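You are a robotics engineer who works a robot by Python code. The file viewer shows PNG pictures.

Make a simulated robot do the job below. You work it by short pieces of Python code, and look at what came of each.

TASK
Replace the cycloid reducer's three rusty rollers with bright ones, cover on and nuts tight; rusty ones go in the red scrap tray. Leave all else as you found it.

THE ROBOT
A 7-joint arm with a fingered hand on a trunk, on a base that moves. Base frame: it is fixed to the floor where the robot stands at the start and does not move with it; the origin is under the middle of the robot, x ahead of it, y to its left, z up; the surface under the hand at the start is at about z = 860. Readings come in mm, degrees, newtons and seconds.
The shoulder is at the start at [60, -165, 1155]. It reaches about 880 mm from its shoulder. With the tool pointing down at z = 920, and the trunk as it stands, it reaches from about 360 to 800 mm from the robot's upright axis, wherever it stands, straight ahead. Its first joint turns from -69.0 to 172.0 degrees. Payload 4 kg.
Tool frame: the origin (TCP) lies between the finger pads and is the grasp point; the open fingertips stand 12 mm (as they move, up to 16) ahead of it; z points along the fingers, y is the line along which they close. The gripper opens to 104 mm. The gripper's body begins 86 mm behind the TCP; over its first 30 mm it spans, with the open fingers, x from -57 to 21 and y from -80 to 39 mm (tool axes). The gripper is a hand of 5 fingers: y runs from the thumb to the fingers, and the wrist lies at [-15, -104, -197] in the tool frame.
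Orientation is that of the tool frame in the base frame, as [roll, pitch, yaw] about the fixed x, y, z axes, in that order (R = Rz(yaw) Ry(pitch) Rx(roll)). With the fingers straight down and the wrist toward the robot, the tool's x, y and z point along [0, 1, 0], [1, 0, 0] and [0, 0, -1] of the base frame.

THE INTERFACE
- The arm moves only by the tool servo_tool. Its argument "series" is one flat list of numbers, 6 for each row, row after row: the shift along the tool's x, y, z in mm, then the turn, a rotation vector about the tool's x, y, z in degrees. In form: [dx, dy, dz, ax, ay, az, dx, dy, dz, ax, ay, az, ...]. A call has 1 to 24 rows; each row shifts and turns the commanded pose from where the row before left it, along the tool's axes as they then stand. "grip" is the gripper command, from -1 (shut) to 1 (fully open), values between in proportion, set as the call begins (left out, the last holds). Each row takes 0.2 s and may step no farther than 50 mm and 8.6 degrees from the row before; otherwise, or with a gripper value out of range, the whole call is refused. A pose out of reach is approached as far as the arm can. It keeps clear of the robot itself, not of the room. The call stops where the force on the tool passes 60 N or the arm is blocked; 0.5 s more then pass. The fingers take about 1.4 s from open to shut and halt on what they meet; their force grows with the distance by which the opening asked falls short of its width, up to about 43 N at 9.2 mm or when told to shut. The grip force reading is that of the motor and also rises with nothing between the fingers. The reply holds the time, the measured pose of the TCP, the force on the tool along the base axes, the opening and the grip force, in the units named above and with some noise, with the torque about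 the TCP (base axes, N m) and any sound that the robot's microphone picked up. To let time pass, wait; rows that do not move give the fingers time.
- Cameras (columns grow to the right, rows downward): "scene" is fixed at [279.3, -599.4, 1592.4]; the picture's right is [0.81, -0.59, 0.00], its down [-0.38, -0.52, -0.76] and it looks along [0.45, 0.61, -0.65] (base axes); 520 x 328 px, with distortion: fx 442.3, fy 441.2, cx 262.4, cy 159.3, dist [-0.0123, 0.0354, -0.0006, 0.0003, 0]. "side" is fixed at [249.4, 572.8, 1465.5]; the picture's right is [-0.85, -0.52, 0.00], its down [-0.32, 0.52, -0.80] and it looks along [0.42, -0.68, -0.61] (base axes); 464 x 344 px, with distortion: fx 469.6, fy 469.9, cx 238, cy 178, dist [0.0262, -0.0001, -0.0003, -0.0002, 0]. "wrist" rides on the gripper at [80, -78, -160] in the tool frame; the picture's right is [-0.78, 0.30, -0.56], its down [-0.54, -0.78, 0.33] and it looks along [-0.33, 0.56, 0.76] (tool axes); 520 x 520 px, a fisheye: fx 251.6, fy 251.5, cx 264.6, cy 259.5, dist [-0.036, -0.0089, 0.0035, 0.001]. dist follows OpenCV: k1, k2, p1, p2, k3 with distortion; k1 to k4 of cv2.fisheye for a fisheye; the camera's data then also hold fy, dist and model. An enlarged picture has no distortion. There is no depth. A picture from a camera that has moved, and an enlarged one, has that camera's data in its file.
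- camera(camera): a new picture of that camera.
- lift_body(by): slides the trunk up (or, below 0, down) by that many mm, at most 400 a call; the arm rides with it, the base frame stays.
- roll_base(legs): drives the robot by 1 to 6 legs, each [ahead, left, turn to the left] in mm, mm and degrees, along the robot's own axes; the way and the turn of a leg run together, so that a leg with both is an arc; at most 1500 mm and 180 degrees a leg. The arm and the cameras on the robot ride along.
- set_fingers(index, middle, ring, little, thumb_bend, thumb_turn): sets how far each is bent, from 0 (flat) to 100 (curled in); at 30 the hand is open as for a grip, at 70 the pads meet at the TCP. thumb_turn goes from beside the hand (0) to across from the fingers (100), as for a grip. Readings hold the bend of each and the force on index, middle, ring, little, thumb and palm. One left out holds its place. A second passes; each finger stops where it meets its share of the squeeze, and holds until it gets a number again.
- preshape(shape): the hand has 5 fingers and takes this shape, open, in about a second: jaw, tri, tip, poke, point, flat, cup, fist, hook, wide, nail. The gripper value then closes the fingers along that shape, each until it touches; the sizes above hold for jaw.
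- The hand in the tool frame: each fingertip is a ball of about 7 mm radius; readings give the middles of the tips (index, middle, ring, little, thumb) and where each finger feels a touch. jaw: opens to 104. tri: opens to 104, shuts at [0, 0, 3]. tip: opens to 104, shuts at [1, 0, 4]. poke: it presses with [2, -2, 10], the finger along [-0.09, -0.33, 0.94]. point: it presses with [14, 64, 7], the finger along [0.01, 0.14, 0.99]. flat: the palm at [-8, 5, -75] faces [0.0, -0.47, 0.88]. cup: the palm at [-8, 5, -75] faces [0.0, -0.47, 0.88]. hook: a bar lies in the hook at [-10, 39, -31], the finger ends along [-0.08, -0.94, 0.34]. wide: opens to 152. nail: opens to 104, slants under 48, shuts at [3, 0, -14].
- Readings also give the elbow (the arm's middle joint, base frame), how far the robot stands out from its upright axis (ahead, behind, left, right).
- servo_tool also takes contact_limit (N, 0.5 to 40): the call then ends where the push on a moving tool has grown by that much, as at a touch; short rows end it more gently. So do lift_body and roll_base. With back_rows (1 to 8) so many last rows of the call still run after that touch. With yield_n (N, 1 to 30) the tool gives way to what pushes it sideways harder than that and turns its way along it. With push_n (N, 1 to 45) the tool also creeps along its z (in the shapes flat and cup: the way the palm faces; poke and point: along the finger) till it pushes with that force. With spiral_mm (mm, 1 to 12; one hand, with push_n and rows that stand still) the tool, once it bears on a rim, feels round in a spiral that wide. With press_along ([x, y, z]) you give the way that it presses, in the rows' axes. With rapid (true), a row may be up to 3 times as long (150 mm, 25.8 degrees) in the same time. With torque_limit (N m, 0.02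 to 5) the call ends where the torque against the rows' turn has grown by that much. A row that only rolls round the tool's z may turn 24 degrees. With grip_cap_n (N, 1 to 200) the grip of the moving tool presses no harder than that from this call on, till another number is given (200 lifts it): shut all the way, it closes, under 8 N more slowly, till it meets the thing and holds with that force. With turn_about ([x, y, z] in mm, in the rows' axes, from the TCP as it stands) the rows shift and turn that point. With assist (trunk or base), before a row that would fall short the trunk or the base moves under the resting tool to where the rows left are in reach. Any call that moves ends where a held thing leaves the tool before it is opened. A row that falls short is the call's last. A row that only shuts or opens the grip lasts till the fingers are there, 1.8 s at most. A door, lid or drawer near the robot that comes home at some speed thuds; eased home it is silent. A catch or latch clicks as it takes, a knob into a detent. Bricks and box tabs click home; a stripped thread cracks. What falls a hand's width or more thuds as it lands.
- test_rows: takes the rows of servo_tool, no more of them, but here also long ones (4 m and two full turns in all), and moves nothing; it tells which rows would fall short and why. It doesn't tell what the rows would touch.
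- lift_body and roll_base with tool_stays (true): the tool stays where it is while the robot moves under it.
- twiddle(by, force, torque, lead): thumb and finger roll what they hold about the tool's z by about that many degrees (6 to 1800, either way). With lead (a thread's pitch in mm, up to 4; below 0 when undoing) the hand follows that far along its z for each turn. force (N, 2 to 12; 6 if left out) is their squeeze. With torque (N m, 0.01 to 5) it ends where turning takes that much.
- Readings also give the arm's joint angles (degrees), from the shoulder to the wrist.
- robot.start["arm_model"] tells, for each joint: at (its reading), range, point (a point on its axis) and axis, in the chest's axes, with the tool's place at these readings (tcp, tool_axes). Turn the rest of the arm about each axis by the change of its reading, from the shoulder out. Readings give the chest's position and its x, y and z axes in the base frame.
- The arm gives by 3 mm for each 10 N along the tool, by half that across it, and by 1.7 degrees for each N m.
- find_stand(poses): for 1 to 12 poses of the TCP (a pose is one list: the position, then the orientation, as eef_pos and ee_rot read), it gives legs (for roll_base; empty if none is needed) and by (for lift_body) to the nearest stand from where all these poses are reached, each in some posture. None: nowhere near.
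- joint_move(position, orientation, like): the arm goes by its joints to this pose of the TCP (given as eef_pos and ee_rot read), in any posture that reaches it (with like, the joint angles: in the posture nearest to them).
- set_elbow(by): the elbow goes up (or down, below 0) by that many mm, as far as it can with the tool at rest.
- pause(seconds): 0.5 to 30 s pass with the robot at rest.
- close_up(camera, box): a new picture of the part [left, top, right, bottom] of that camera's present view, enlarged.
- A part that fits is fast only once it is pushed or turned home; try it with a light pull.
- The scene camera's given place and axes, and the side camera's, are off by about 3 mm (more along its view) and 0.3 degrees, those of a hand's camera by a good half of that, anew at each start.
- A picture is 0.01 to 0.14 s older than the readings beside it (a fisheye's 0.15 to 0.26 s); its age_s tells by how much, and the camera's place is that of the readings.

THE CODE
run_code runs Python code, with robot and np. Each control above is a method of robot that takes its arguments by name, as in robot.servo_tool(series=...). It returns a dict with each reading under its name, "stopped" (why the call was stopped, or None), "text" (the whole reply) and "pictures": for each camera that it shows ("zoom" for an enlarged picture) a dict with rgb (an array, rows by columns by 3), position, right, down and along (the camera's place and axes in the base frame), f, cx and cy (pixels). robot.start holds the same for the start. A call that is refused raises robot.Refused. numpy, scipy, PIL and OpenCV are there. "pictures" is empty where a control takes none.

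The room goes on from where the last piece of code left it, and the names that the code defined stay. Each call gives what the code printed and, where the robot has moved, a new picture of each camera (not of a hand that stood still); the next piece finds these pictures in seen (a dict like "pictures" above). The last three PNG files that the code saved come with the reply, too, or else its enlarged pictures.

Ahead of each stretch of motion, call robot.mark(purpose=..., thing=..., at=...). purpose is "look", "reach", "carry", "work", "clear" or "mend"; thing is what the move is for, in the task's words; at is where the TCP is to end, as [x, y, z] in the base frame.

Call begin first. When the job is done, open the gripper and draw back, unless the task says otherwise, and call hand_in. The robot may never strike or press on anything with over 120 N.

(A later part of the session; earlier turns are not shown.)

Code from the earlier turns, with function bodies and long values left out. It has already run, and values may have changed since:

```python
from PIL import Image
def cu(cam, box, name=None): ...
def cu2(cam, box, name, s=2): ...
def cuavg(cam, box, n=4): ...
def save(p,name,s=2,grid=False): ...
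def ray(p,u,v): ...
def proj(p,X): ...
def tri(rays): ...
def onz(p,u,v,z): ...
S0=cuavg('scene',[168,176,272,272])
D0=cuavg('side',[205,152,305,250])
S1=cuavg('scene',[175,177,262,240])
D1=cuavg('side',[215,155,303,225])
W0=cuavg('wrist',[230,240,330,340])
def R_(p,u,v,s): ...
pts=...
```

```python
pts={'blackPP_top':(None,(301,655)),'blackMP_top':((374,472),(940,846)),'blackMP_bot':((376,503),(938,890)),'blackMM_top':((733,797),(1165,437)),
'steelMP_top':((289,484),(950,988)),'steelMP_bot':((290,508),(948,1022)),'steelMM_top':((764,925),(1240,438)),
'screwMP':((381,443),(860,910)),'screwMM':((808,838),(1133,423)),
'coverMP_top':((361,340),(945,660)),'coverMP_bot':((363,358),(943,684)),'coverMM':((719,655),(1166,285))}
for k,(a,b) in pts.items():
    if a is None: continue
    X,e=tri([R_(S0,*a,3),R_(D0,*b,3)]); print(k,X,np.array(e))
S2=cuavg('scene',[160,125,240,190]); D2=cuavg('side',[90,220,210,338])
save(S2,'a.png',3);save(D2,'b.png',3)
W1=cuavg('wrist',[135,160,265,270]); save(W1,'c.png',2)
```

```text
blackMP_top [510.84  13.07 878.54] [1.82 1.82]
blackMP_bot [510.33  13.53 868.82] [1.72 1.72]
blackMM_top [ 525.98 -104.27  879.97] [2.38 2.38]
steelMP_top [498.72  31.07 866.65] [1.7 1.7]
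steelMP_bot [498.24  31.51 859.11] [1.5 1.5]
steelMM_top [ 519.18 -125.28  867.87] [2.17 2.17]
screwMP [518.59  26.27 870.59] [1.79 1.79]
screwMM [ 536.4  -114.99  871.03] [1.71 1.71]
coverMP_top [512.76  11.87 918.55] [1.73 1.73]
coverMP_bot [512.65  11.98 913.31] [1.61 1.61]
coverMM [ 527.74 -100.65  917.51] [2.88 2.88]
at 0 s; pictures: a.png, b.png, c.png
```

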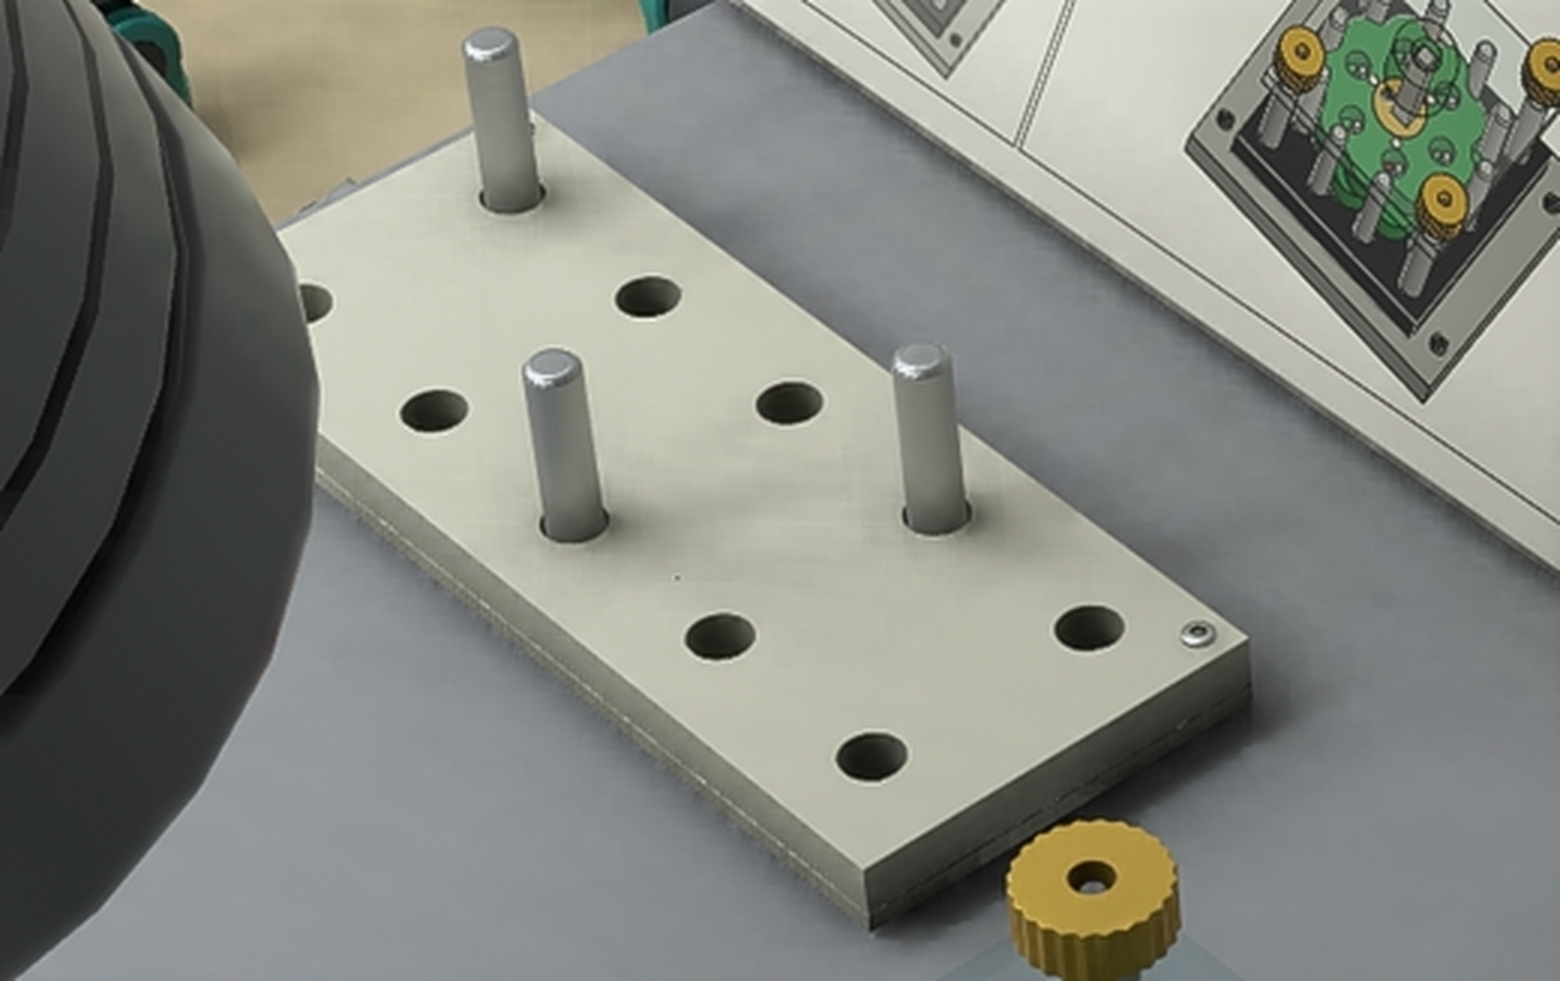

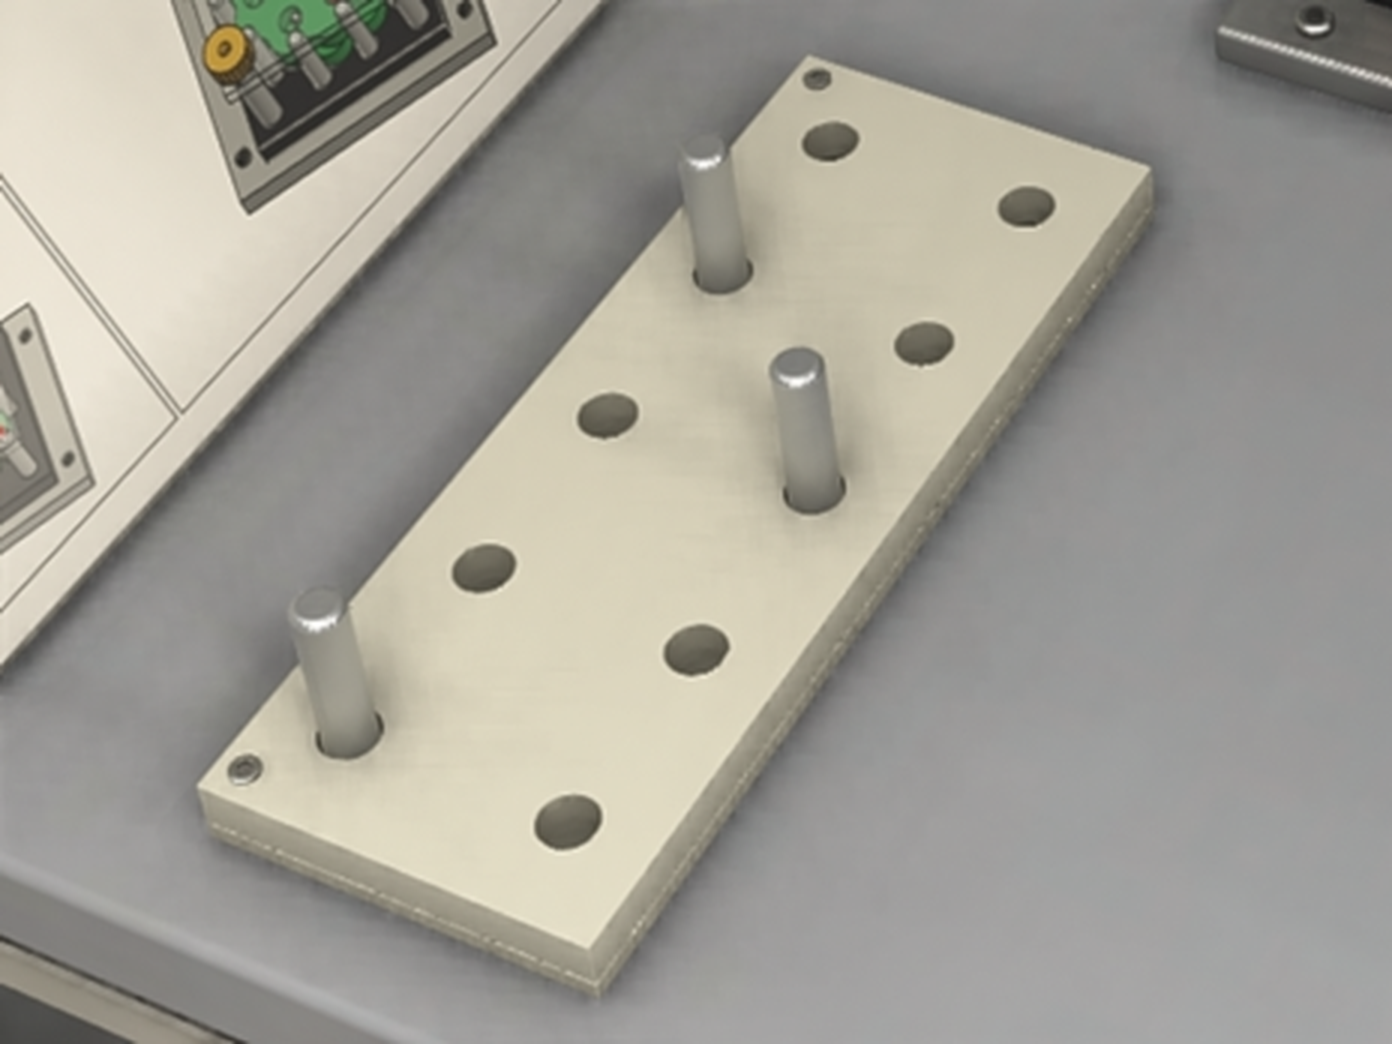

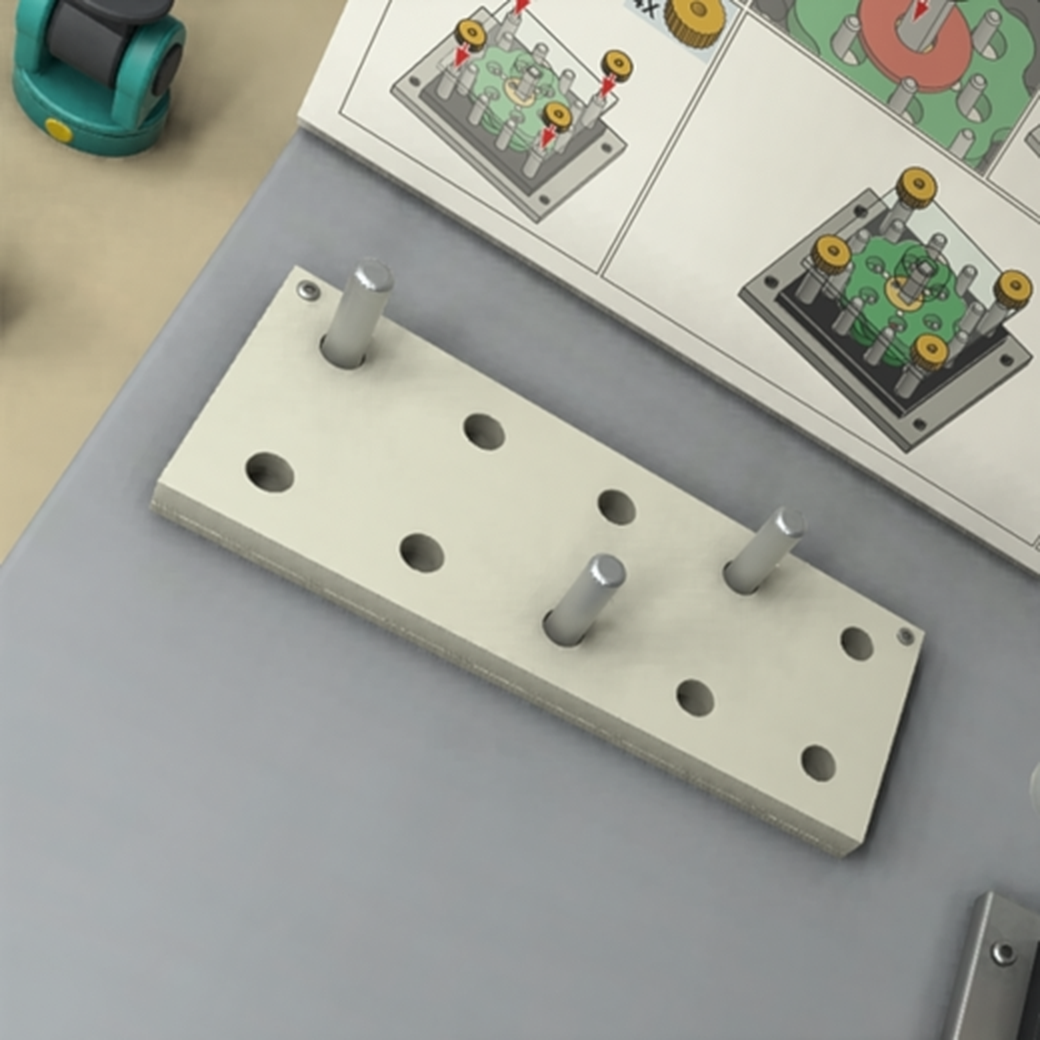

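```python
from scipy.spatial.transform import Rotation as Rot
from scipy.optimize import least_squares
def Rm(rpy): return Rot.from_euler('xyz',rpy,degrees=True).as_matrix()
OBS=[]  # (cam, pic, name, u, v, sigma_px)
def add(cam,p,s,d,sig=0.7):
    q={k:v for k,v in p.items() if k!='rgb'}
    for k,uv in d.items():
        if uv is None: continue
        OBS.append((cam,q,k,(uv[0]+0.5)/s-0.5,(uv[1]+0.5)/s-0.5,sig))
add('scene',S1,3,{'nPP':(814,95),'nPM':(1268,451),'nMM':(712,831),'nMP':(265,433),'hub':(765,432),'rA':(556,364),'rB':(1106,438),'b1':(757,298),'b2':(964,326),'b9':(432,503),'b5':(1012,748),'b4':(1127,597)})
add('side',D1,3,{'nPP':(210,502),'nPM':(516,94),'nMM':(1198,268),'nMP':(937,707),'hub':(715,370),'rA':(560,742),'rB':(424,360),'rC':(1092,541),'b1':(379,638),'b2':(331,490),'b9':(804,759),'b5':(850,307)})
add('scene',S1,3,{'rC':(574,790)},2)
add('wrist',W0,2,{'nPP':(589,268),'rA':(472,520),'rB':(752,433),'b1':(537,405),'b2':(642,375),'sMP':(199,770),'sPP':(309,302)})
add('scene',S0,3,{'sMP':(381,443),'sMM':(808,838),'sPM':(1180,566)})
add('side',D0,3,{'sMP':(860,910),'sPP':(322,745)})
add('scene',S2,3,{'k1':(921,356),'k2':(552,363),'k3':(489,41),'hF0':(1089,627),'hN0':(871,756),'hN1':(720,636),'hF2':(789,402),'hF3':(647,296),'hN3':(434,410),'hF1':(937,516),'hN2':(574,523),'hF4':(512,196),'ks0':(1198,631),'kc0':(863,869),'kc1':(1249,638)})
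add('side',D2,3,{'k1':(703,146),'k2':(797,361),'k3':(317,604),'hF0':(830,141),'hN0':(1026,206),'hN1':(924,343),'hF2':(607,415),'hF3':(483,568),'hN3':(696,649),'hN4':(568,821),'hF1':(722,272),'hN2':(814,491),'hF4':(349,733),'ks0':(817,78),'ks4':(244,768),'kc0':(1149,168),'kc1':(808,56)})
add('wrist',W1,2,{'k1':(792,521),'k2':(609,569),'k3':(373,272),'hF0':(856,643),'hN0':(818,763),'hN1':(695,697),'hF2':(616,507),'hF3':(484,431),'hN3':(422,553),'hN4':(269,472),'ks0':(907,636),'ks4':(309,290),'kc0':(862,842),'kc1':(925,632),'sPP':(1005,952)})
CAL={'scene':np.zeros(6),'side':np.zeros(6),'wrist':np.zeros(6)}
def corr(cam,p,c=None):
    c=CAL[cam] if c is None else c
    B=np.array([p['right'],p['down'],p['along']]).T
    U,_,Vt=np.linalg.svd(B);B=U@Vt
    B2=B@Rot.from_rotvec(np.radians(c[3:])).as_matrix()
    q=dict(p); q['position']=np.array(p['position'])+B@c[:3]; q['right'],q['down'],q['along']=B2.T
    return q
PT={}; KNOWN={}
def bundle(verbose=True):
    names=sorted({o[2] for o in OBS if sum(1 for q in OBS if q[2]==o[2])>1 or o[2] in KNOWN})
    x0=[]
    for n in names:
        x0+=list(KNOWN[n][0] if n in KNOWN and np.all(np.array(KNOWN[n][1])<50) else tri([ray(o[1],o[3],o[4]) for o in OBS if o[2]==n])[0])
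    cams=['scene','side','wrist']; idx={n:i for i,n in enumerate(names)}
    pics={}
    for o in OBS:
        if o[2] in idx: pics.setdefault(id(o[1]),(o[0],o[1],[]))[2].append((idx[o[2]],o[3],o[4],o[5]))
    pics=[(c,p,np.array(l)) for c,p,l in pics.values()]
    wp=sorted({tuple(np.round(p['position']/2)) for c,p,l in pics if c=='wrist'})
    nw=len(wp)
    def res(x):
        r=[];X=x[18+6*nw:].reshape(-1,3)
        for c,p,l in pics:
            i=cams.index(c); cc=x[6*i:6*i+6].copy()
            if c=='wrist':
                j=wp.index(tuple(np.round(p['position']/2))); cc+=x[18+6*j:24+6*j]
            uv=proj(corr(c,p,cc),X[l[:,0].astype(int)])
            r.append(((uv-l[:,1:3])/l[:,3:4]).ravel())
        r.append(x[0:6]/[2,2,4,.2,.2,.2]);r.append(x[6:12]/[2,2,4,.2,.2,.2]);r.append(x[12:18]/[1.1,1.1,2.2,.11,.11,.11])
        r.append(x[18:18+6*nw]/np.tile([.25,.25,.25,.05,.05,.05],nw))
        for n,(P,s) in KNOWN.items():
            if n in idx: r.append((X[idx[n]]-P)/s)
        return np.concatenate(r)
    s=least_squares(res,np.r_[np.zeros(18+6*nw),x0],loss='soft_l1',f_scale=2)
    for i,c in enumerate(cams): CAL[c]=s.x[6*i:6*i+6]
    C=np.linalg.inv(s.jac.T@s.jac); sd=np.sqrt(np.diag(C))[18+6*nw:].reshape(-1,3)
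    for n in names: PT[n]=s.x[18+6*nw:].reshape(-1,3)[idx[n]]
    print('rms',np.sqrt(np.mean(s.fun**2)),CAL)
    if verbose:
        for n in names: print(n,PT[n],sd[idx[n]])
bundle()
```

```text
rms 0.32789742406035105 {'scene': array([-0.23,  0.07, -2.98, -0.02, -0.1 , -0.05]), 'side': array([ 0.4 , -0.73,  3.84,  0.11,  0.04,  0.11]), 'wrist': array([-0.41, -0.26, -0.01, -0.01, -0.03, -0.01])}
b1 [598.74   3.01 913.66] [1.73 1.57 2.22]
b2 [619.08 -18.47 913.62] [1.78 1.61 2.23]
b5 [581.78 -86.84 913.66] [1.69 1.73 2.2 ]
b9 [543.    -4.04 913.63] [1.59 1.58 2.18]
hF0 [678.68 120.7  874.32] [2.08 1.52 2.53]
hF1 [673.67 160.01 873.97] [2.1  1.52 2.58]
hF2 [668.39 200.03 874.36] [2.1  1.5  2.61]
hF3 [663.23 239.69 874.49] [2.12 1.52 2.66]
hF4 [658.21 279.24 874.18] [2.15 1.58 2.73]
hN0 [633.99 114.84 874.29] [1.93 1.5  2.49]
hN1 [628.99 154.54 874.29] [1.94 1.48 2.53]
hN2 [623.82 194.18 873.97] [1.95 1.5  2.58]
hN3 [618.66 233.82 874.4 ] [1.96 1.49 2.63]
hN4 [613.35 273.6  874.52] [1.97 1.54 2.68]
hub [575.71 -39.12 936.67] [1.64 1.62 2.1 ]
k1 [673.57 160.03 908.14] [2.05 1.47 2.42]
k2 [623.8  193.89 908.33] [1.91 1.45 2.42]
k3 [658.09 279.3  908.24] [2.11 1.54 2.56]
kc0 [619.59  93.05 874.07] [1.87 1.51 2.46]
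kc1 [698.39 103.   874.19] [2.14 1.54 2.54]
ks0 [691.8  108.06 875.43] [2.12 1.53 2.53]
ks4 [667.86 294.52 875.08] [2.19 1.61 2.73]
nMM [535.1  -91.81 934.66] [1.56 1.71 2.09]
nMP [523.17   1.56 934.64] [1.53 1.56 2.09]
nPM [628.22 -79.67 934.76] [1.79 1.72 2.15]
nPP [616.38  13.45 934.95] [1.76 1.55 2.15]
rA [569.62   8.66 913.56] [1.66 1.55 2.2 ]
rB [623.   -47.83 913.54] [1.79 1.67 2.23]
rC [532.33 -59.33 913.85] [1.6  1.75 2.21]
sMP [517.13  25.02 873.02] [1.6  1.56 2.36]
sPP [616.62  37.43 872.31] [2.   1.7  2.71]
at 0 s; pictures: none, as the robot has not moved
```

```python
from PIL import ImageDraw
def circ(c,r,n=48):
    t=np.linspace(0,2*np.pi,n+1); return np.array(c)+np.stack([r*np.cos(t),r*np.sin(t),0*t],1)
def overlay(cam,p,curves,name,s=3,crop=None):
    q=corr(cam,p); im=Image.fromarray(p['rgb']); im=im.resize((int(im.width*s),int(im.height*s)),Image.LANCZOS); d=ImageDraw.Draw(im)
    for c in curves:
        col='red'
        if isinstance(c,tuple): c,col=c
        uv=(proj(q,c)+0.5)*s-0.5
        d.line([tuple(x) for x in uv],fill=col,width=1)
    if crop: im=im.crop(crop)
    im.save(name)
def geom():
    global C0,TH,Rz0
    N=np.array([PT[k] for k in ['nPP','nMP','nMM','nPM']]); C0=N.mean(0)
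    a=[np.degrees(np.arctan2(*(n-C0)[1::-1]))-(45+90*i) for i,n in enumerate(N)]
    TH=np.mean([(x+180)%360-180 for x in a]); Rz0=Rm([0,0,TH])
    print(C0,TH,[np.linalg.norm((n-C0)[:2]) for n in N])
geom()
def L(x,y,z): return np.r_[(C0+Rz0@[x,y,0])[:2],z]
def sq(h,z): return np.array([L(h,h,z),L(-h,h,z),L(-h,-h,z),L(h,-h,z),L(h,h,z)])
for k in ['rA','rB','rC','b1','b2','b5','b9']:
    v=Rz0.T@(PT[k]-C0); print(k,np.hypot(*v[:2]),np.degrees(np.arctan2(v[1],v[0])))
cv=[]
for sx in (1,-1):
  for sy in (1,-1):
    cv+=[circ(L(47*sx,47*sy,934.7),12),circ(L(47*sx,47*sy,924.7),12),(circ(L(47*sx,47*sy,915),5.5),'cyan'),(circ(L(47*sx,47*sy,881),5.5),'cyan')]
cv+=[circ(L(0,0,936.7),17),circ(L(0,0,921),17),(sq(57,921),'yellow'),(sq(57,916),'yellow'),(sq(59,881),'magenta')]
for k in ['rA','rB','rC']: cv+=[(circ(PT[k]-[0,0,1],4.7),'lime'),(circ(np.r_[PT[k][:2],881],4.7),'lime')]
overlay('scene',S1,cv,'a.png');overlay('side',D1,cv,'b.png')
```

```text
[575.72 -39.12 934.75] 7.306896021386457 [np.float64(66.45982203156954), np.float64(66.44766682426982), np.float64(66.53365037026015), np.float64(66.34024927703969)]
rA 48.16068533205805 89.969193121032
rB 48.082944761176634 -17.751115054156166
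rC 47.863964087582254 -162.32927455962553
b1 48.00018513066679 54.03880778991919
b2 48.022371836533075 18.15694043452763
b5 48.10653765507733 -90.06355869017943
b9 47.96829382100139 125.70216224124857
at 0 s; pictures: a.png, b.png
```

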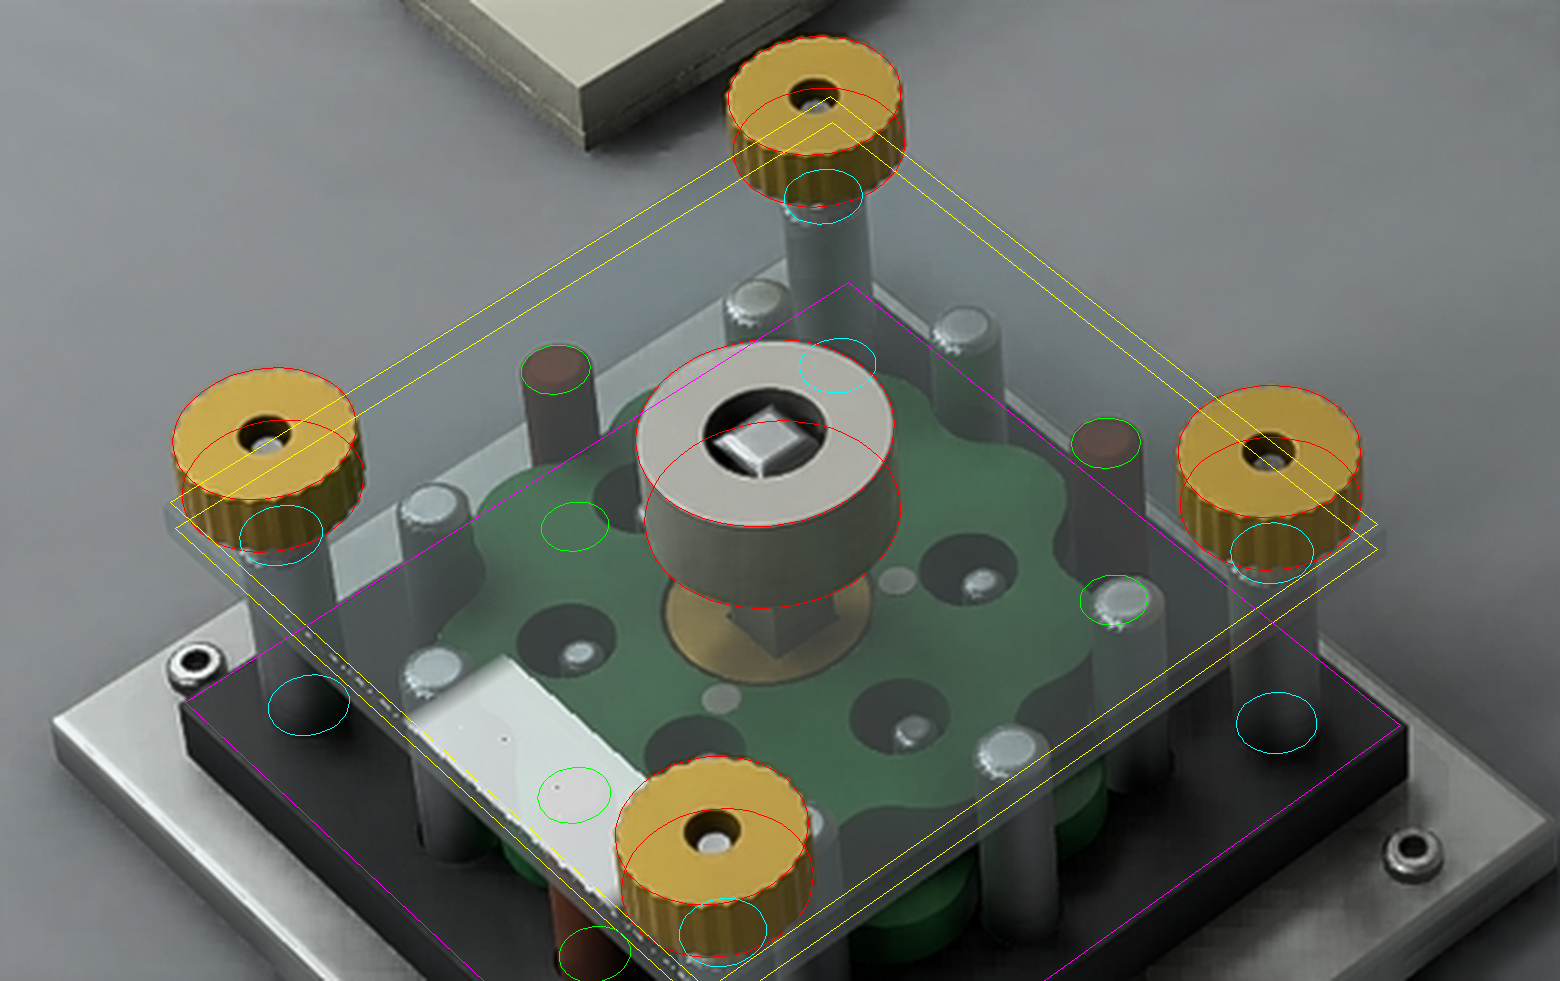

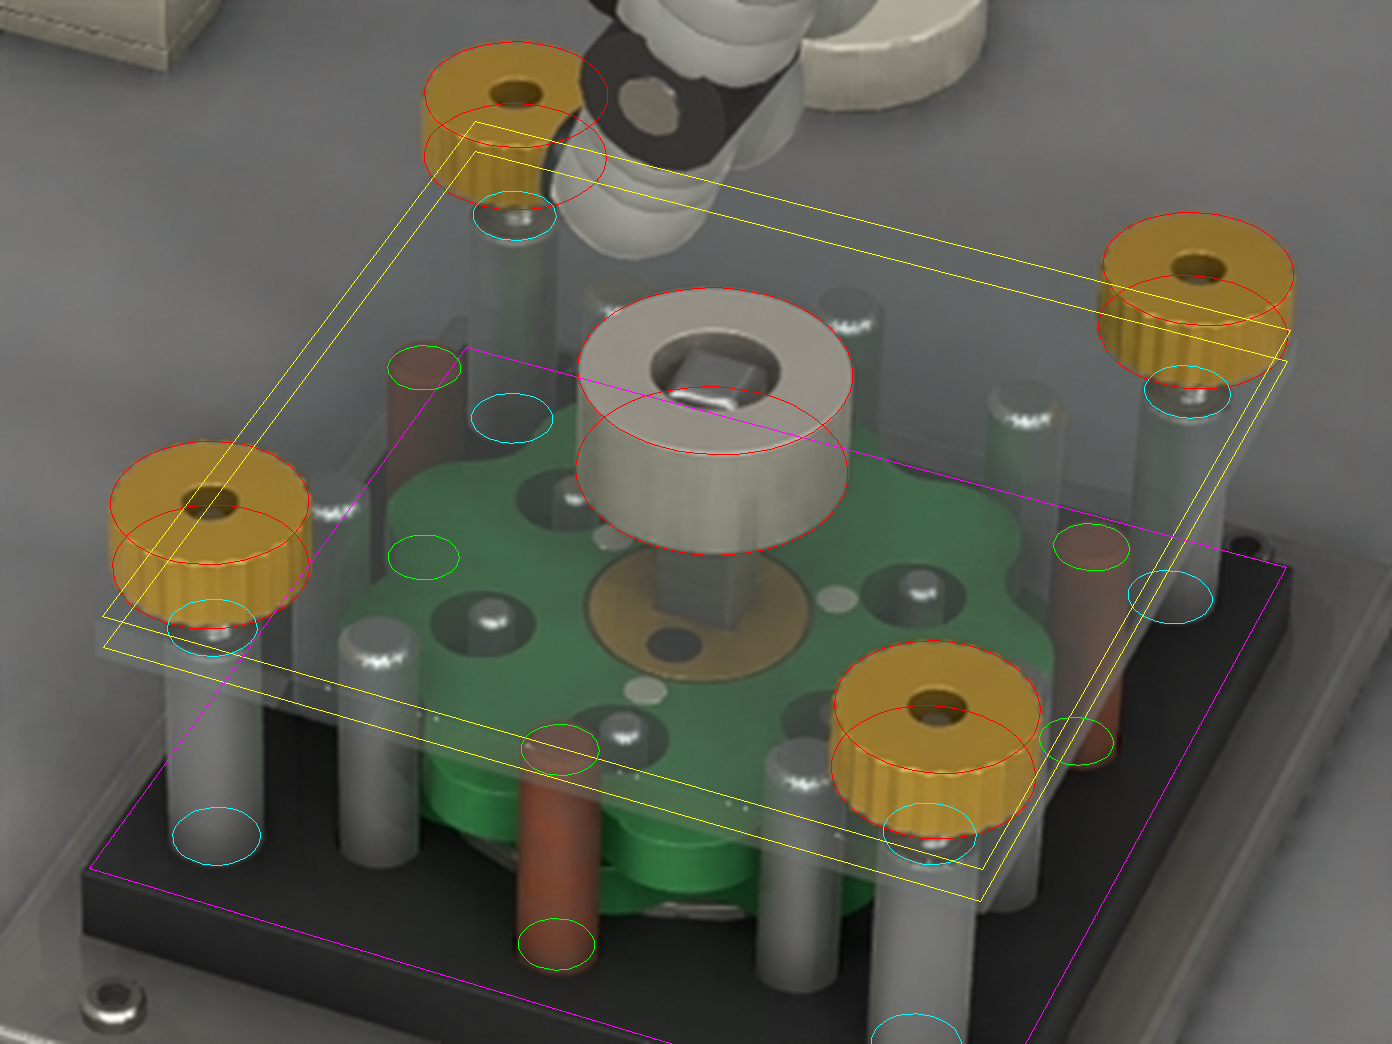

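```python
def T2(*obs):
    return tri([R_(corr(c,p),u,v,s) for c,p,u,v,s in obs])
def Z(c,p,u,v,s,z): return onz(corr(c,p),(u+.5)/s-.5,(v+.5)/s-.5,z)
print('dots',T2(('scene',S1,897,580,3),('side',D1,610,537,3)),T2(('scene',S1,720,697,3),('side',D1,837,598,3)))
print('pin',T2(('scene',S1,580,652,3),('side',D1,835,712,3)),T2(('scene',S1,983,580,3),('side',D1,572,492,3)))
print('stud',T2(('scene',S1,266,444,3),('side',D1,936,722,3)))
print('shaft',T2(('scene',S1,765,435,3),('side',D1,718,378,3)))
S3=cuavg('scene',[0,0,520,328],2); D3=cuavg('side',[0,0,464,344],2)
save(S3,'a.png',3); save(D3,'b.png',3)
```

```text
dots (array([591.88, -42.69, 900.86]), [np.float64(0.1717159761226166), np.float64(0.17171597612238365)]) (array([561.16, -46.72, 901.15]), [np.float64(0.0257391753392635), np.float64(0.02573917533940608)])
pin (array([550.88, -27.84, 900.2 ]), [np.float64(0.3145127724575251), np.float64(0.3145127724578058)]) (array([601.42, -49.09, 900.1 ]), [np.float64(0.03716026446506412), np.float64(0.03716026446505429)])
stud (array([523.12,   1.69, 932.47]), [np.float64(0.038979761760803526), np.float64(0.038979761760670945)])
shaft (array([575.47, -39.01, 935.83]), [np.float64(0.2645920501573619), np.float64(0.264592050157541)])
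at 0 s; pictures: a.png, b.png
```

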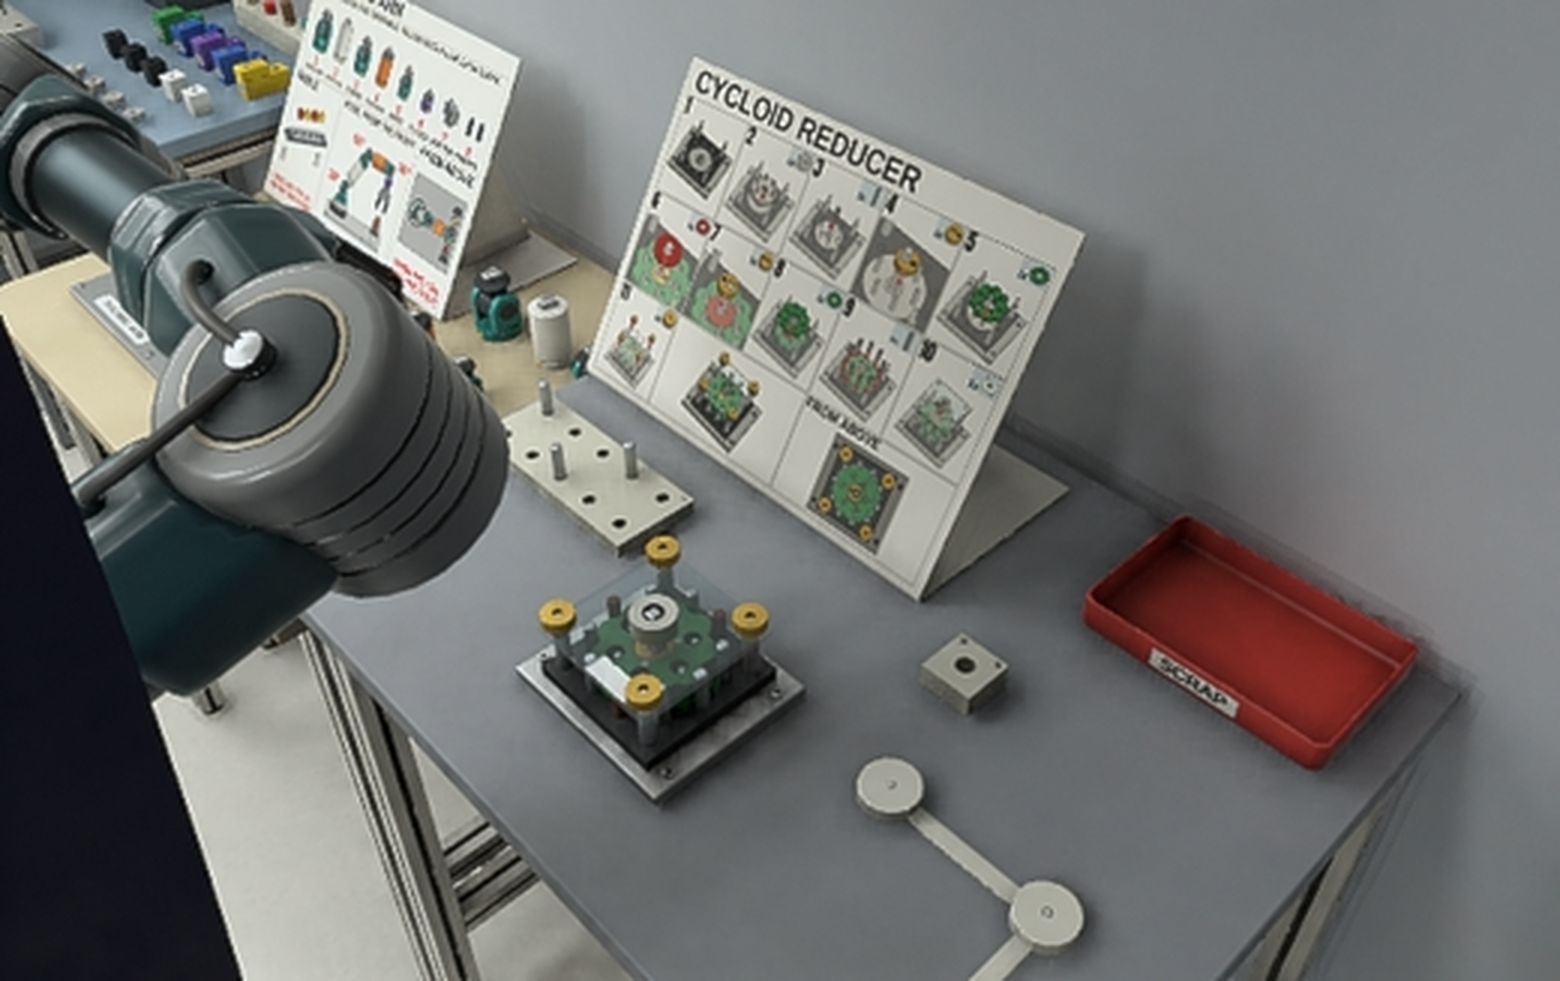

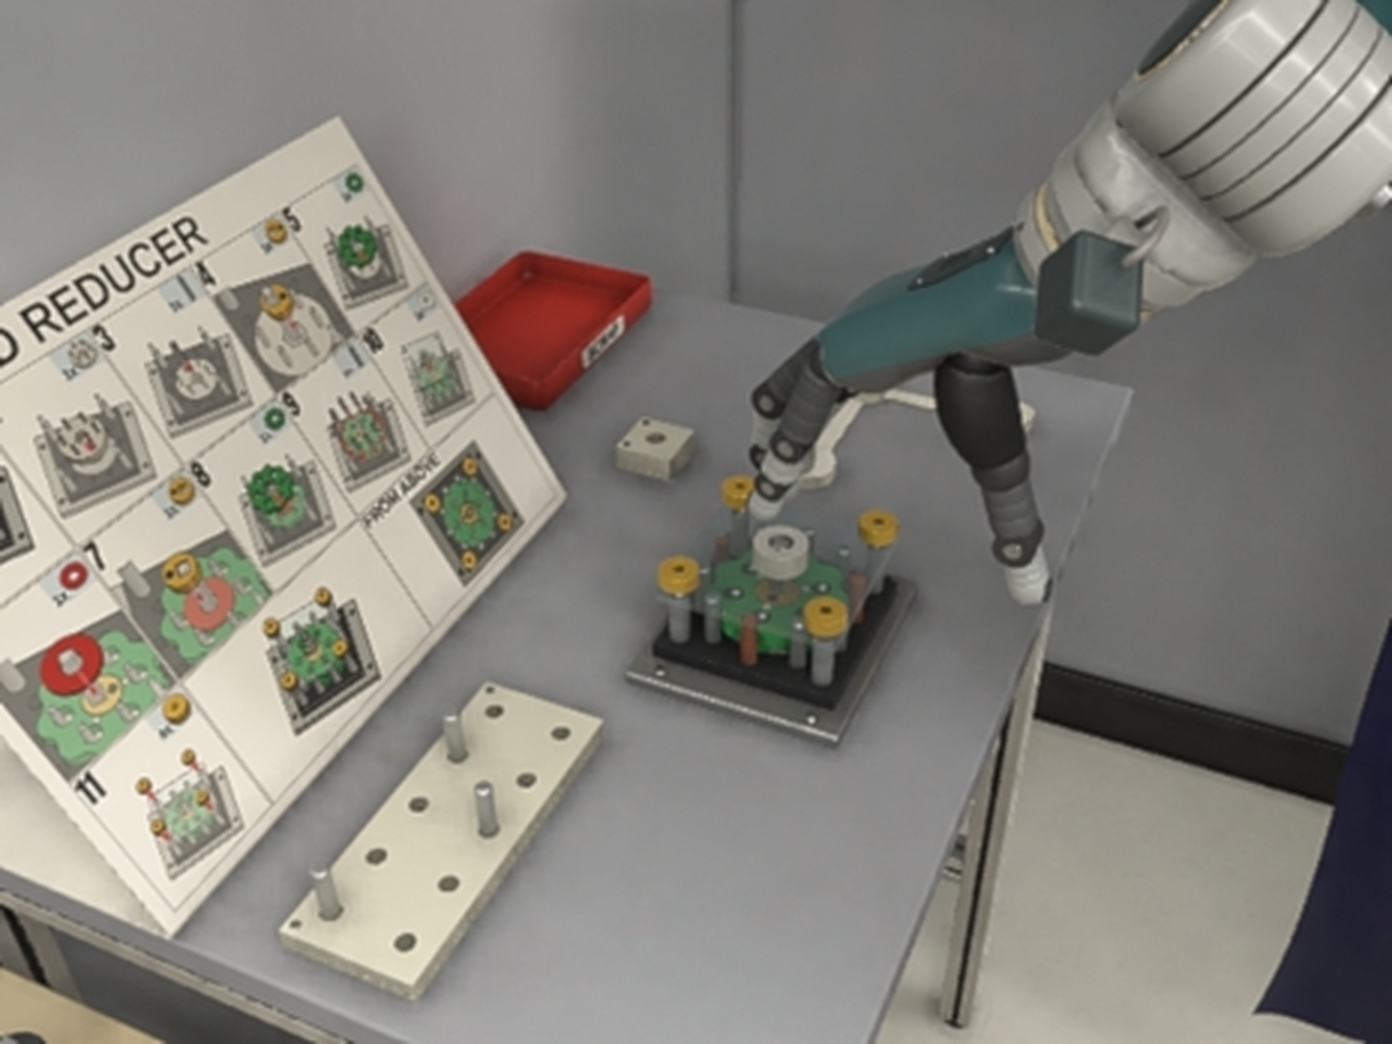

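```python
zt=860.5
for n,uv in {'edge1':(310,615),'edge2':(630,975),'farcorner':(1462,690),'rightedge':(1225,975),'boardL':(587,372),'boardR':(922,598),'boardback':(1068,490),'trayFL_bot':(1088,628),'trayFR_bot':(1312,768)}.items(): print(n,Z('scene',S3,*uv,3,zt))
for n,uv in {'cornerR':(1132,390),'edge':(875,1035),'leftedge':(170,940),'le2':(370,1035),'pad3':(1015,420)}.items(): print(n,Z('side',D3,*uv,3,zt))
print('boardTopR',T2(('scene',S3,1085,235,3),('side',D3,340,117,3)))
print('boardBotR',T2(('scene',S3,922,598,3),('side',D3,566,496,3)))
print('trayNR',T2(('scene',S3,1322,748,3),('side',D3,650,273,3)))
print('trayFR',T2(('scene',S3,1418,648,3),('side',D3,522,254,3)))
print('trayNL',T2(('scene',S3,1087,598,3),('side',D3,540,380,3)))
print('block',T2(('scene',S3,964,665,3),('side',D3,655,438,3)))
for uv in [(890,785),(1047,912)]: print('pad',Z('scene',S3,*uv,3,872))
print('boardTopL',Z('scene',S3,695,57,3,1115))
for uv in [(1183,517),(1087,598),(1322,748),(1418,648)]: print('tray',Z('scene',S3,*uv,3,890))
print(robot.start['text'])
```

```text
edge1 [397.17 180.07 860.5 ]
edge2 [ 441.86 -217.97  860.5 ]
farcorner [1039.42 -384.15  860.5 ]
rightedge [ 726.95 -427.38  860.5 ]
boardL [725.5  331.48 860.5 ]
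boardR [786.07 -83.23 860.5 ]
boardback [969.4  -59.47 860.5 ]
trayFL_bot [ 866.58 -181.63  860.5 ]
trayFR_bot [ 894.65 -363.37  860.5 ]
cornerR [ 479.13 -454.61  860.5 ]
edge [393.49 189.59 860.5 ]
leftedge [726.26 328.24 860.5 ]
le2 [600.94 316.24 860.5 ]
pad3 [ 543.38 -362.33  860.5 ]
boardTopR (array([ 925.95,  -68.56, 1125.36]), [np.float64(0.11421116828667359), np.float64(0.11421116828669012)])
boardBotR (array([780.73, -88.02, 866.63]), [np.float64(0.8998469979184176), np.float64(0.8998469979182696)])
trayNR (array([ 888.76, -367.14,  893.92]), [np.float64(2.567768892149392), np.float64(2.5677688921492576)])
trayFR (array([1020.7 , -351.13,  887.78]), [np.float64(0.2489324485386732), np.float64(0.2489324485387473)])
trayNL (array([ 866.28, -176.12,  890.37]), [np.float64(1.6144284688370942), np.float64(1.6144284688370698)])
block (array([ 753.05, -166.08,  881.29]), [np.float64(0.6835567469966487), np.float64(0.6835567469965709)])
pad [ 648.02 -210.16  872.  ]
pad [ 665.19 -339.01  872.  ]
boardTopL [ 887.7   371.32 1115.  ]
tray [ 991.63 -158.7   890.  ]
tray [ 864.5 -176.7  890. ]
tray [ 888.78 -366.66  890.  ]
tray [1018.72 -351.83  890.  ]
time: 0.0
eef_pos: [432.3, 131.5, 1110.6]
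ee_rot: [-179.9, -0.1, 90.0]
contact_force: [0.5, 0.2, 0.2]
ft_torque: [0.03, 0.02, 0.03]
finger_gap: 103.4
grasp_force: 0.0
shape: jaw
bend: [30.0, 30.0, 30.0, 30.0, 30.0, 97.0]
finger forces: [0.1, 0.0, 0.0, 0.0, 0.0, 0.0]
fingertips: [[6.1, 58.4, 2.9], [-10.9, 58.7, 3.8], [-28.0, 58.8, 0.4], [-42.5, 57.6, -18.5], [0.0, -58.7, 2.0]]
joint angles: [114.5, 9.4, -84.9, 109.0, -100.8, 96.8, -81.6]
elbow: [365.1, -201.8, 1296.2]
trunk travel left (down, up): [-650.0, 260.0]
robot x, y, heading: [-0.8, -1.0, 0.2]
stands out: [509.0, 240.0, 240.0, 261.0]
chest position: [3.1, -0.0, 1154.5]
chest axes: [[1.0, 0.0, -0.0025], [0.0, 1.0, 0.0008], [0.0025, -0.0008, 1.0]]
at 0 s; pictures: none, as the robot has not moved
```

```python
AM=robot.start['arm_model']
q0=np.array(AM['at']);Pj=np.array(AM['point']);Aj=np.array(AM['axis']);Aj/=np.linalg.norm(Aj,axis=1)[:,None];RNG=np.array(AM['range'])
tcp0=np.array(AM['tcp']);Rt0=np.array(AM['tool_axes']).T
def fk(q,chest):
    p=tcp0.copy();R=Rt0.copy();pts=[]
    for j in range(6,-1,-1):
        M=Rot.from_rotvec(Aj[j]*np.radians(q[j]-q0[j])).as_matrix()
        p=Pj[j]+M@(p-Pj[j]);R=M@R;pts=[Pj[j]]+[Pj[j]+M@(x-Pj[j]) for x in pts]
    return p+chest,R,np.array(pts)+chest
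def ik(P,R,chest,qs=None,w=0.02):
    qs=q0 if qs is None else qs
    def f(q):
        p,Rr,_=fk(q,chest); return np.r_[p-P,Rot.from_matrix(Rr@R.T).as_rotvec()*300,(q-qs)*w]
    s=least_squares(f,np.clip(qs,RNG[:,0]+.1,RNG[:,1]-.1),bounds=(RNG[:,0],RNG[:,1])); return s.x,np.linalg.norm(s.fun[:6])
def Rt(yaw,tilt=0): # yaw: heading of tool y; tilt: fingers lean forward
    return Rm([0,0,yaw])@Rm([0,-tilt,0])@Rm([180,0,90])
def rpy(R): return list(Rot.from_matrix(R).as_euler('xyz',degrees=True))
for bx in (0,100,140):
  print('base',bx)
  for n,P,R in [('nMP',[523,2,934],Rt(7)),('nMM',[535,-92,934],Rt(7)),('nPM',[628,-80,934],Rt(7)),('rC',[532,-59,913],Rt(7)),('k3',[658,279,908],Rt(20)),('cover',[510,150,872],Rt(7)),('nutpark',[540,-200,872],Rt(7)),('tray0',[910,-250,905],Rt(0)),('tray30',[910,-250,890],Rt(0,30)),('tray50',[910,-250,885],Rt(0,50))]:
    q,e=ik(np.array(P,float),R,np.array([3+bx,0,1154.5])); print(n,np.round(q),round(e,1))
poses=[[523,2,934]+rpy(Rt(7)),[532,-59,913]+rpy(Rt(7)),[658,279,908]+rpy(Rt(20)),[510,150,872]+rpy(Rt(7)),[910,-250,895]+rpy(Rt(0,30))]
print(robot.find_stand(poses=[[float(x) for x in p] for p in poses])['text'])
poses[-1]=[910,-250,905]+rpy(Rt(0,0))
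print(robot.find_stand(poses=[[float(x) for x in p] for p in poses])['text'])
```

```text
base 0
nMP [  97.   33. -103.  115. -125.   72.  -96.] 0.0
nMM [  97.   49. -103.  118. -125.   66. -108.] 0.0
nPM [  95.   39. -101.   96. -119.   60. -119.] 0.0
rC [  95.   43. -105.  117. -128.   67. -102.] 0.0
k3 [  87.  -21.  -98.   35. -111.   55. -135.] 0.0
cover [  92.    7. -107.   99. -129.   74.  -84.] 0.0
nutpark [  92.   63. -108.  114. -129.   51. -120.] 0.0
tray0 [  85.   14.  -98.   16.  -90.   39. -172.] 82.2
tray30 [  78.   15.  -98.   15.  -90.    8. -172.] 24.2
tray50 [  70.   12.  -85.    7. -110.  -16. -164.] 15.9
base 100
nMP [  98.   34. -103.  134. -128.   82.  -82.] 0.0
nMM [  98.   55. -104.  137. -130.   74.  -97.] 0.0
nPM [  97.   47. -103.  119. -125.   67. -106.] 0.0
rC [  96.   47. -106.  136. -134.   76.  -89.] 0.0
k3 [  92.  -12. -102.   69. -119.   63. -108.] 0.0
cover [  92.    4. -108.  115. -131.   85.  -69.] 0.0
nutpark [  91.   75. -111.  134. -138.   57. -112.] 0.0
tray0 [  86.   22.  -96.   28.  -90.   47. -172.] 4.5
tray30 [  79.   39.  -98.   61. -160.   22. -102.] 0.0
tray50 [  38.   20.  -13.   62. -164.   10. -172.] 4.5
base 140
nMP [  98.   33. -103.  140. -129.   87.  -75.] 0.0
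nMM [ 102.   55. -109.  144. -130.   76.  -91.] 3.7
nPM [  98.   50. -104.  127. -127.   71. -101.] 0.0
rC [  96.   47. -107.  143. -136.   81.  -84.] 0.0
k3 [  94.  -11. -103.   78. -121.   66. -101.] 0.0
cover [  92.    2. -108.  120. -131.   89.  -62.] 0.0
nutpark [  90.   80. -111.  141. -142.   59. -110.] 0.0
tray0 [  85.   33.  -91.   50. -103.   50. -159.] 0.0
tray30 [  73.   46.  -87.   74. -164.   29. -106.] 0.0
tray50 [  30.   21.  -10.   74. -164.   15. -172.] 7.9
legs: [[150.0, 75.0, 0.0]]
by: -200.0
legs: [[300.0, 0.0, 0.0]]
by: 200.0
at 0 s; pictures: scene, wrist, side
```

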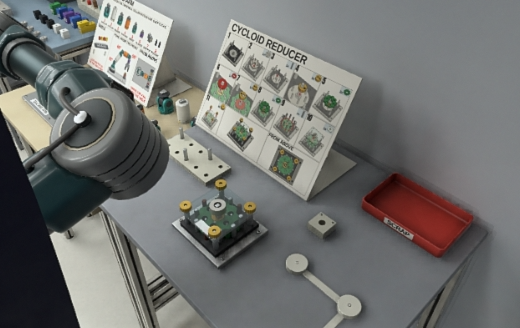

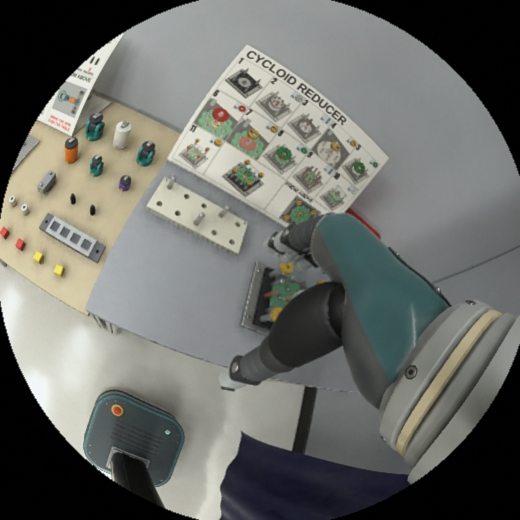

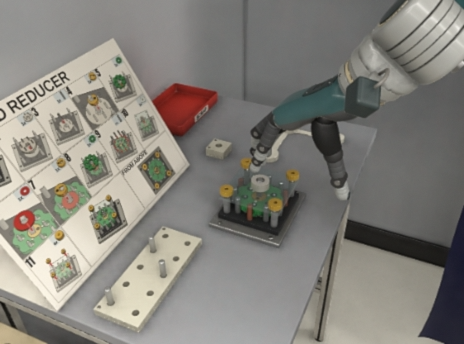

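```python
LAST=robot.start
def show(r,full=False):
    global LAST
    LAST=r
    if full: print(r['text']); return r
    print('t',r['time'],'pos',r['eef_pos'],'rot',r['ee_rot'],'F',r['contact_force'],'T',r['ft_torque'],'gap',r['finger_gap'],'gf',r['grasp_force'],'ff',r['finger forces'],'stop',r['stopped'])
    print('   ',r['text'].split('\n')[-1])
    return r
robot.mark(purpose='reach',thing='nut',at=[523,2,935])
show(robot.roll_base(legs=[[90,0,0]]),True)
r=show(robot.preshape(shape='tip'),True)
```

```text
time: 1.7
eef_pos: [522.5, 131.4, 1111.0]
ee_rot: [-179.8, -0.1, 90.0]
contact_force: [0.2, -0.6, -0.7]
ft_torque: [0.02, -0.02, 0.03]
finger_gap: 103.4
grasp_force: 0.0
shape: jaw
bend: [30.0, 30.0, 30.0, 30.0, 30.0, 97.0]
finger forces: [0.0, 0.0, 0.0, 0.0, 0.0, 0.1]
fingertips: [[6.1, 58.4, 2.9], [-10.9, 58.7, 3.8], [-28.0, 58.8, 0.4], [-42.5, 57.6, -18.5], [0.0, -58.7, 2.0]]
joint angles: [114.4, 9.5, -84.9, 108.9, -100.8, 96.7, -81.7]
elbow: [458.3, -203.0, 1294.0]
trunk travel left (down, up): [-650.0, 260.0]
robot x, y, heading: [86.2, -0.2, 0.0]
stands out: [510.0, 240.0, 240.0, 261.0]
chest position: [93.2, -1.2, 1155.1]
chest axes: [[1.0, -0.0001, -0.0029], [0.0001, 1.0, 0.0009], [0.0029, -0.0009, 1.0]]
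time: 2.6
eef_pos: [522.2, 130.3, 1110.8]
ee_rot: [-179.9, -0.1, 90.0]
contact_force: [0.6, -0.1, 0.3]
ft_torque: [0.01, -0.01, 0.02]
finger_gap: 98.7
grasp_force: 0.1
shape: tip
bend: [31.0, 92.0, 92.0, 92.0, 33.0, 97.0]
finger forces: [0.0, 0.0, 0.0, 0.0, 0.0, 0.0]
fingertips: [[-0.2, 57.7, 3.2], [-8.8, -4.0, -44.7], [-24.7, -6.6, -50.3], [-37.3, -8.2, -55.5], [0.0, -58.7, 2.0]]
joint angles: [114.5, 9.5, -84.9, 109.0, -100.8, 96.8, -81.7]
elbow: [458.3, -203.0, 1294.0]
trunk travel left (down, up): [-650.0, 260.0]
robot x, y, heading: [86.6, -0.2, 0.0]
stands out: [500.0, 240.0, 240.0, 261.0]
chest position: [93.0, -1.2, 1155.1]
chest axes: [[1.0, -0.0001, -0.0025], [0.0001, 1.0, 0.0009], [0.0025, -0.0009, 1.0]]
at 3 s; pictures: scene, wrist, side
```

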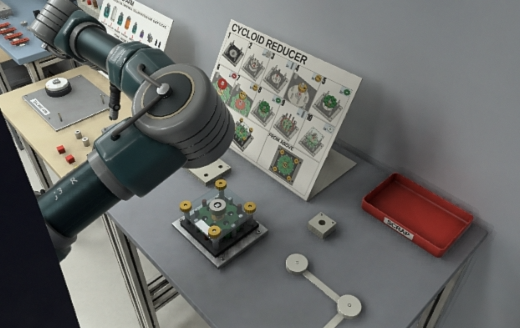

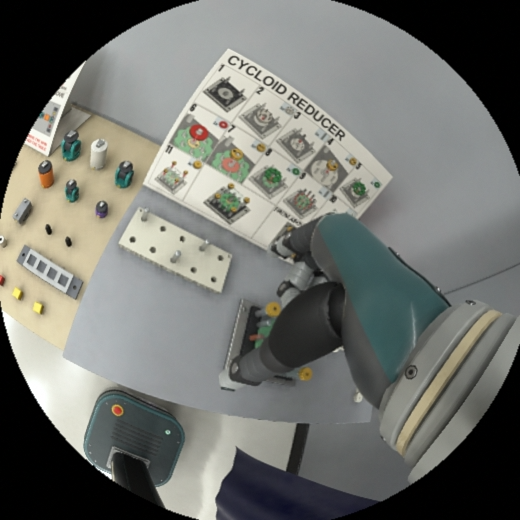

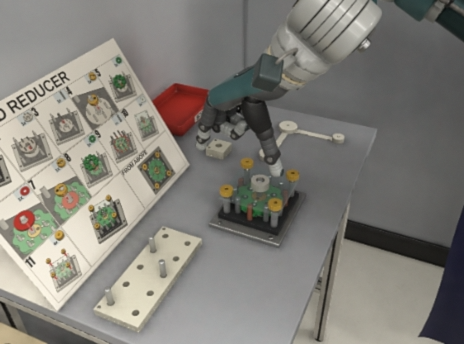

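```python
r=robot.camera(camera='wrist'); print(r.keys()); print(r['text'])
ps=[robot.camera(camera='wrist') for i in range(4)]
for r in ps: print(r.get('eef_pos'),r.get('ee_rot'),r['pictures']['wrist']['position'],r['pictures']['wrist']['along'])
def cuavg(cam, box, n=4):
    ps=[cu(cam,box) for i in range(n)]
    p=dict(ps[0]); p['rgb']=np.mean([q['rgb'].astype(float) for q in ps],axis=0).round().astype(np.uint8)
    for k in ['position','right','down','along']: p[k]=np.mean([q[k] for q in ps],axis=0)
    return p
W2=cuavg('wrist',[215,285,320,390]); save(W2,'a.png',2)
W3=cuavg('wrist',[110,190,240,300]); save(W3,'b.png',2)
D4=cuavg('side',[185,85,295,185]); save(D4,'c.png',2)
```

```text
dict_keys(['stopped', 'text', 'taken', 'pictures'])
taken
None None [ 446.2  210.8 1270.2] [ 0.55 -0.33 -0.76]
None None [ 446.2  210.8 1270.2] [ 0.55 -0.33 -0.76]
None None [ 446.2  210.8 1270.2] [ 0.55 -0.33 -0.76]
None None [ 446.2  210.8 1270.2] [ 0.55 -0.33 -0.76]
at 3 s; pictures: a.png, b.png, c.png
```

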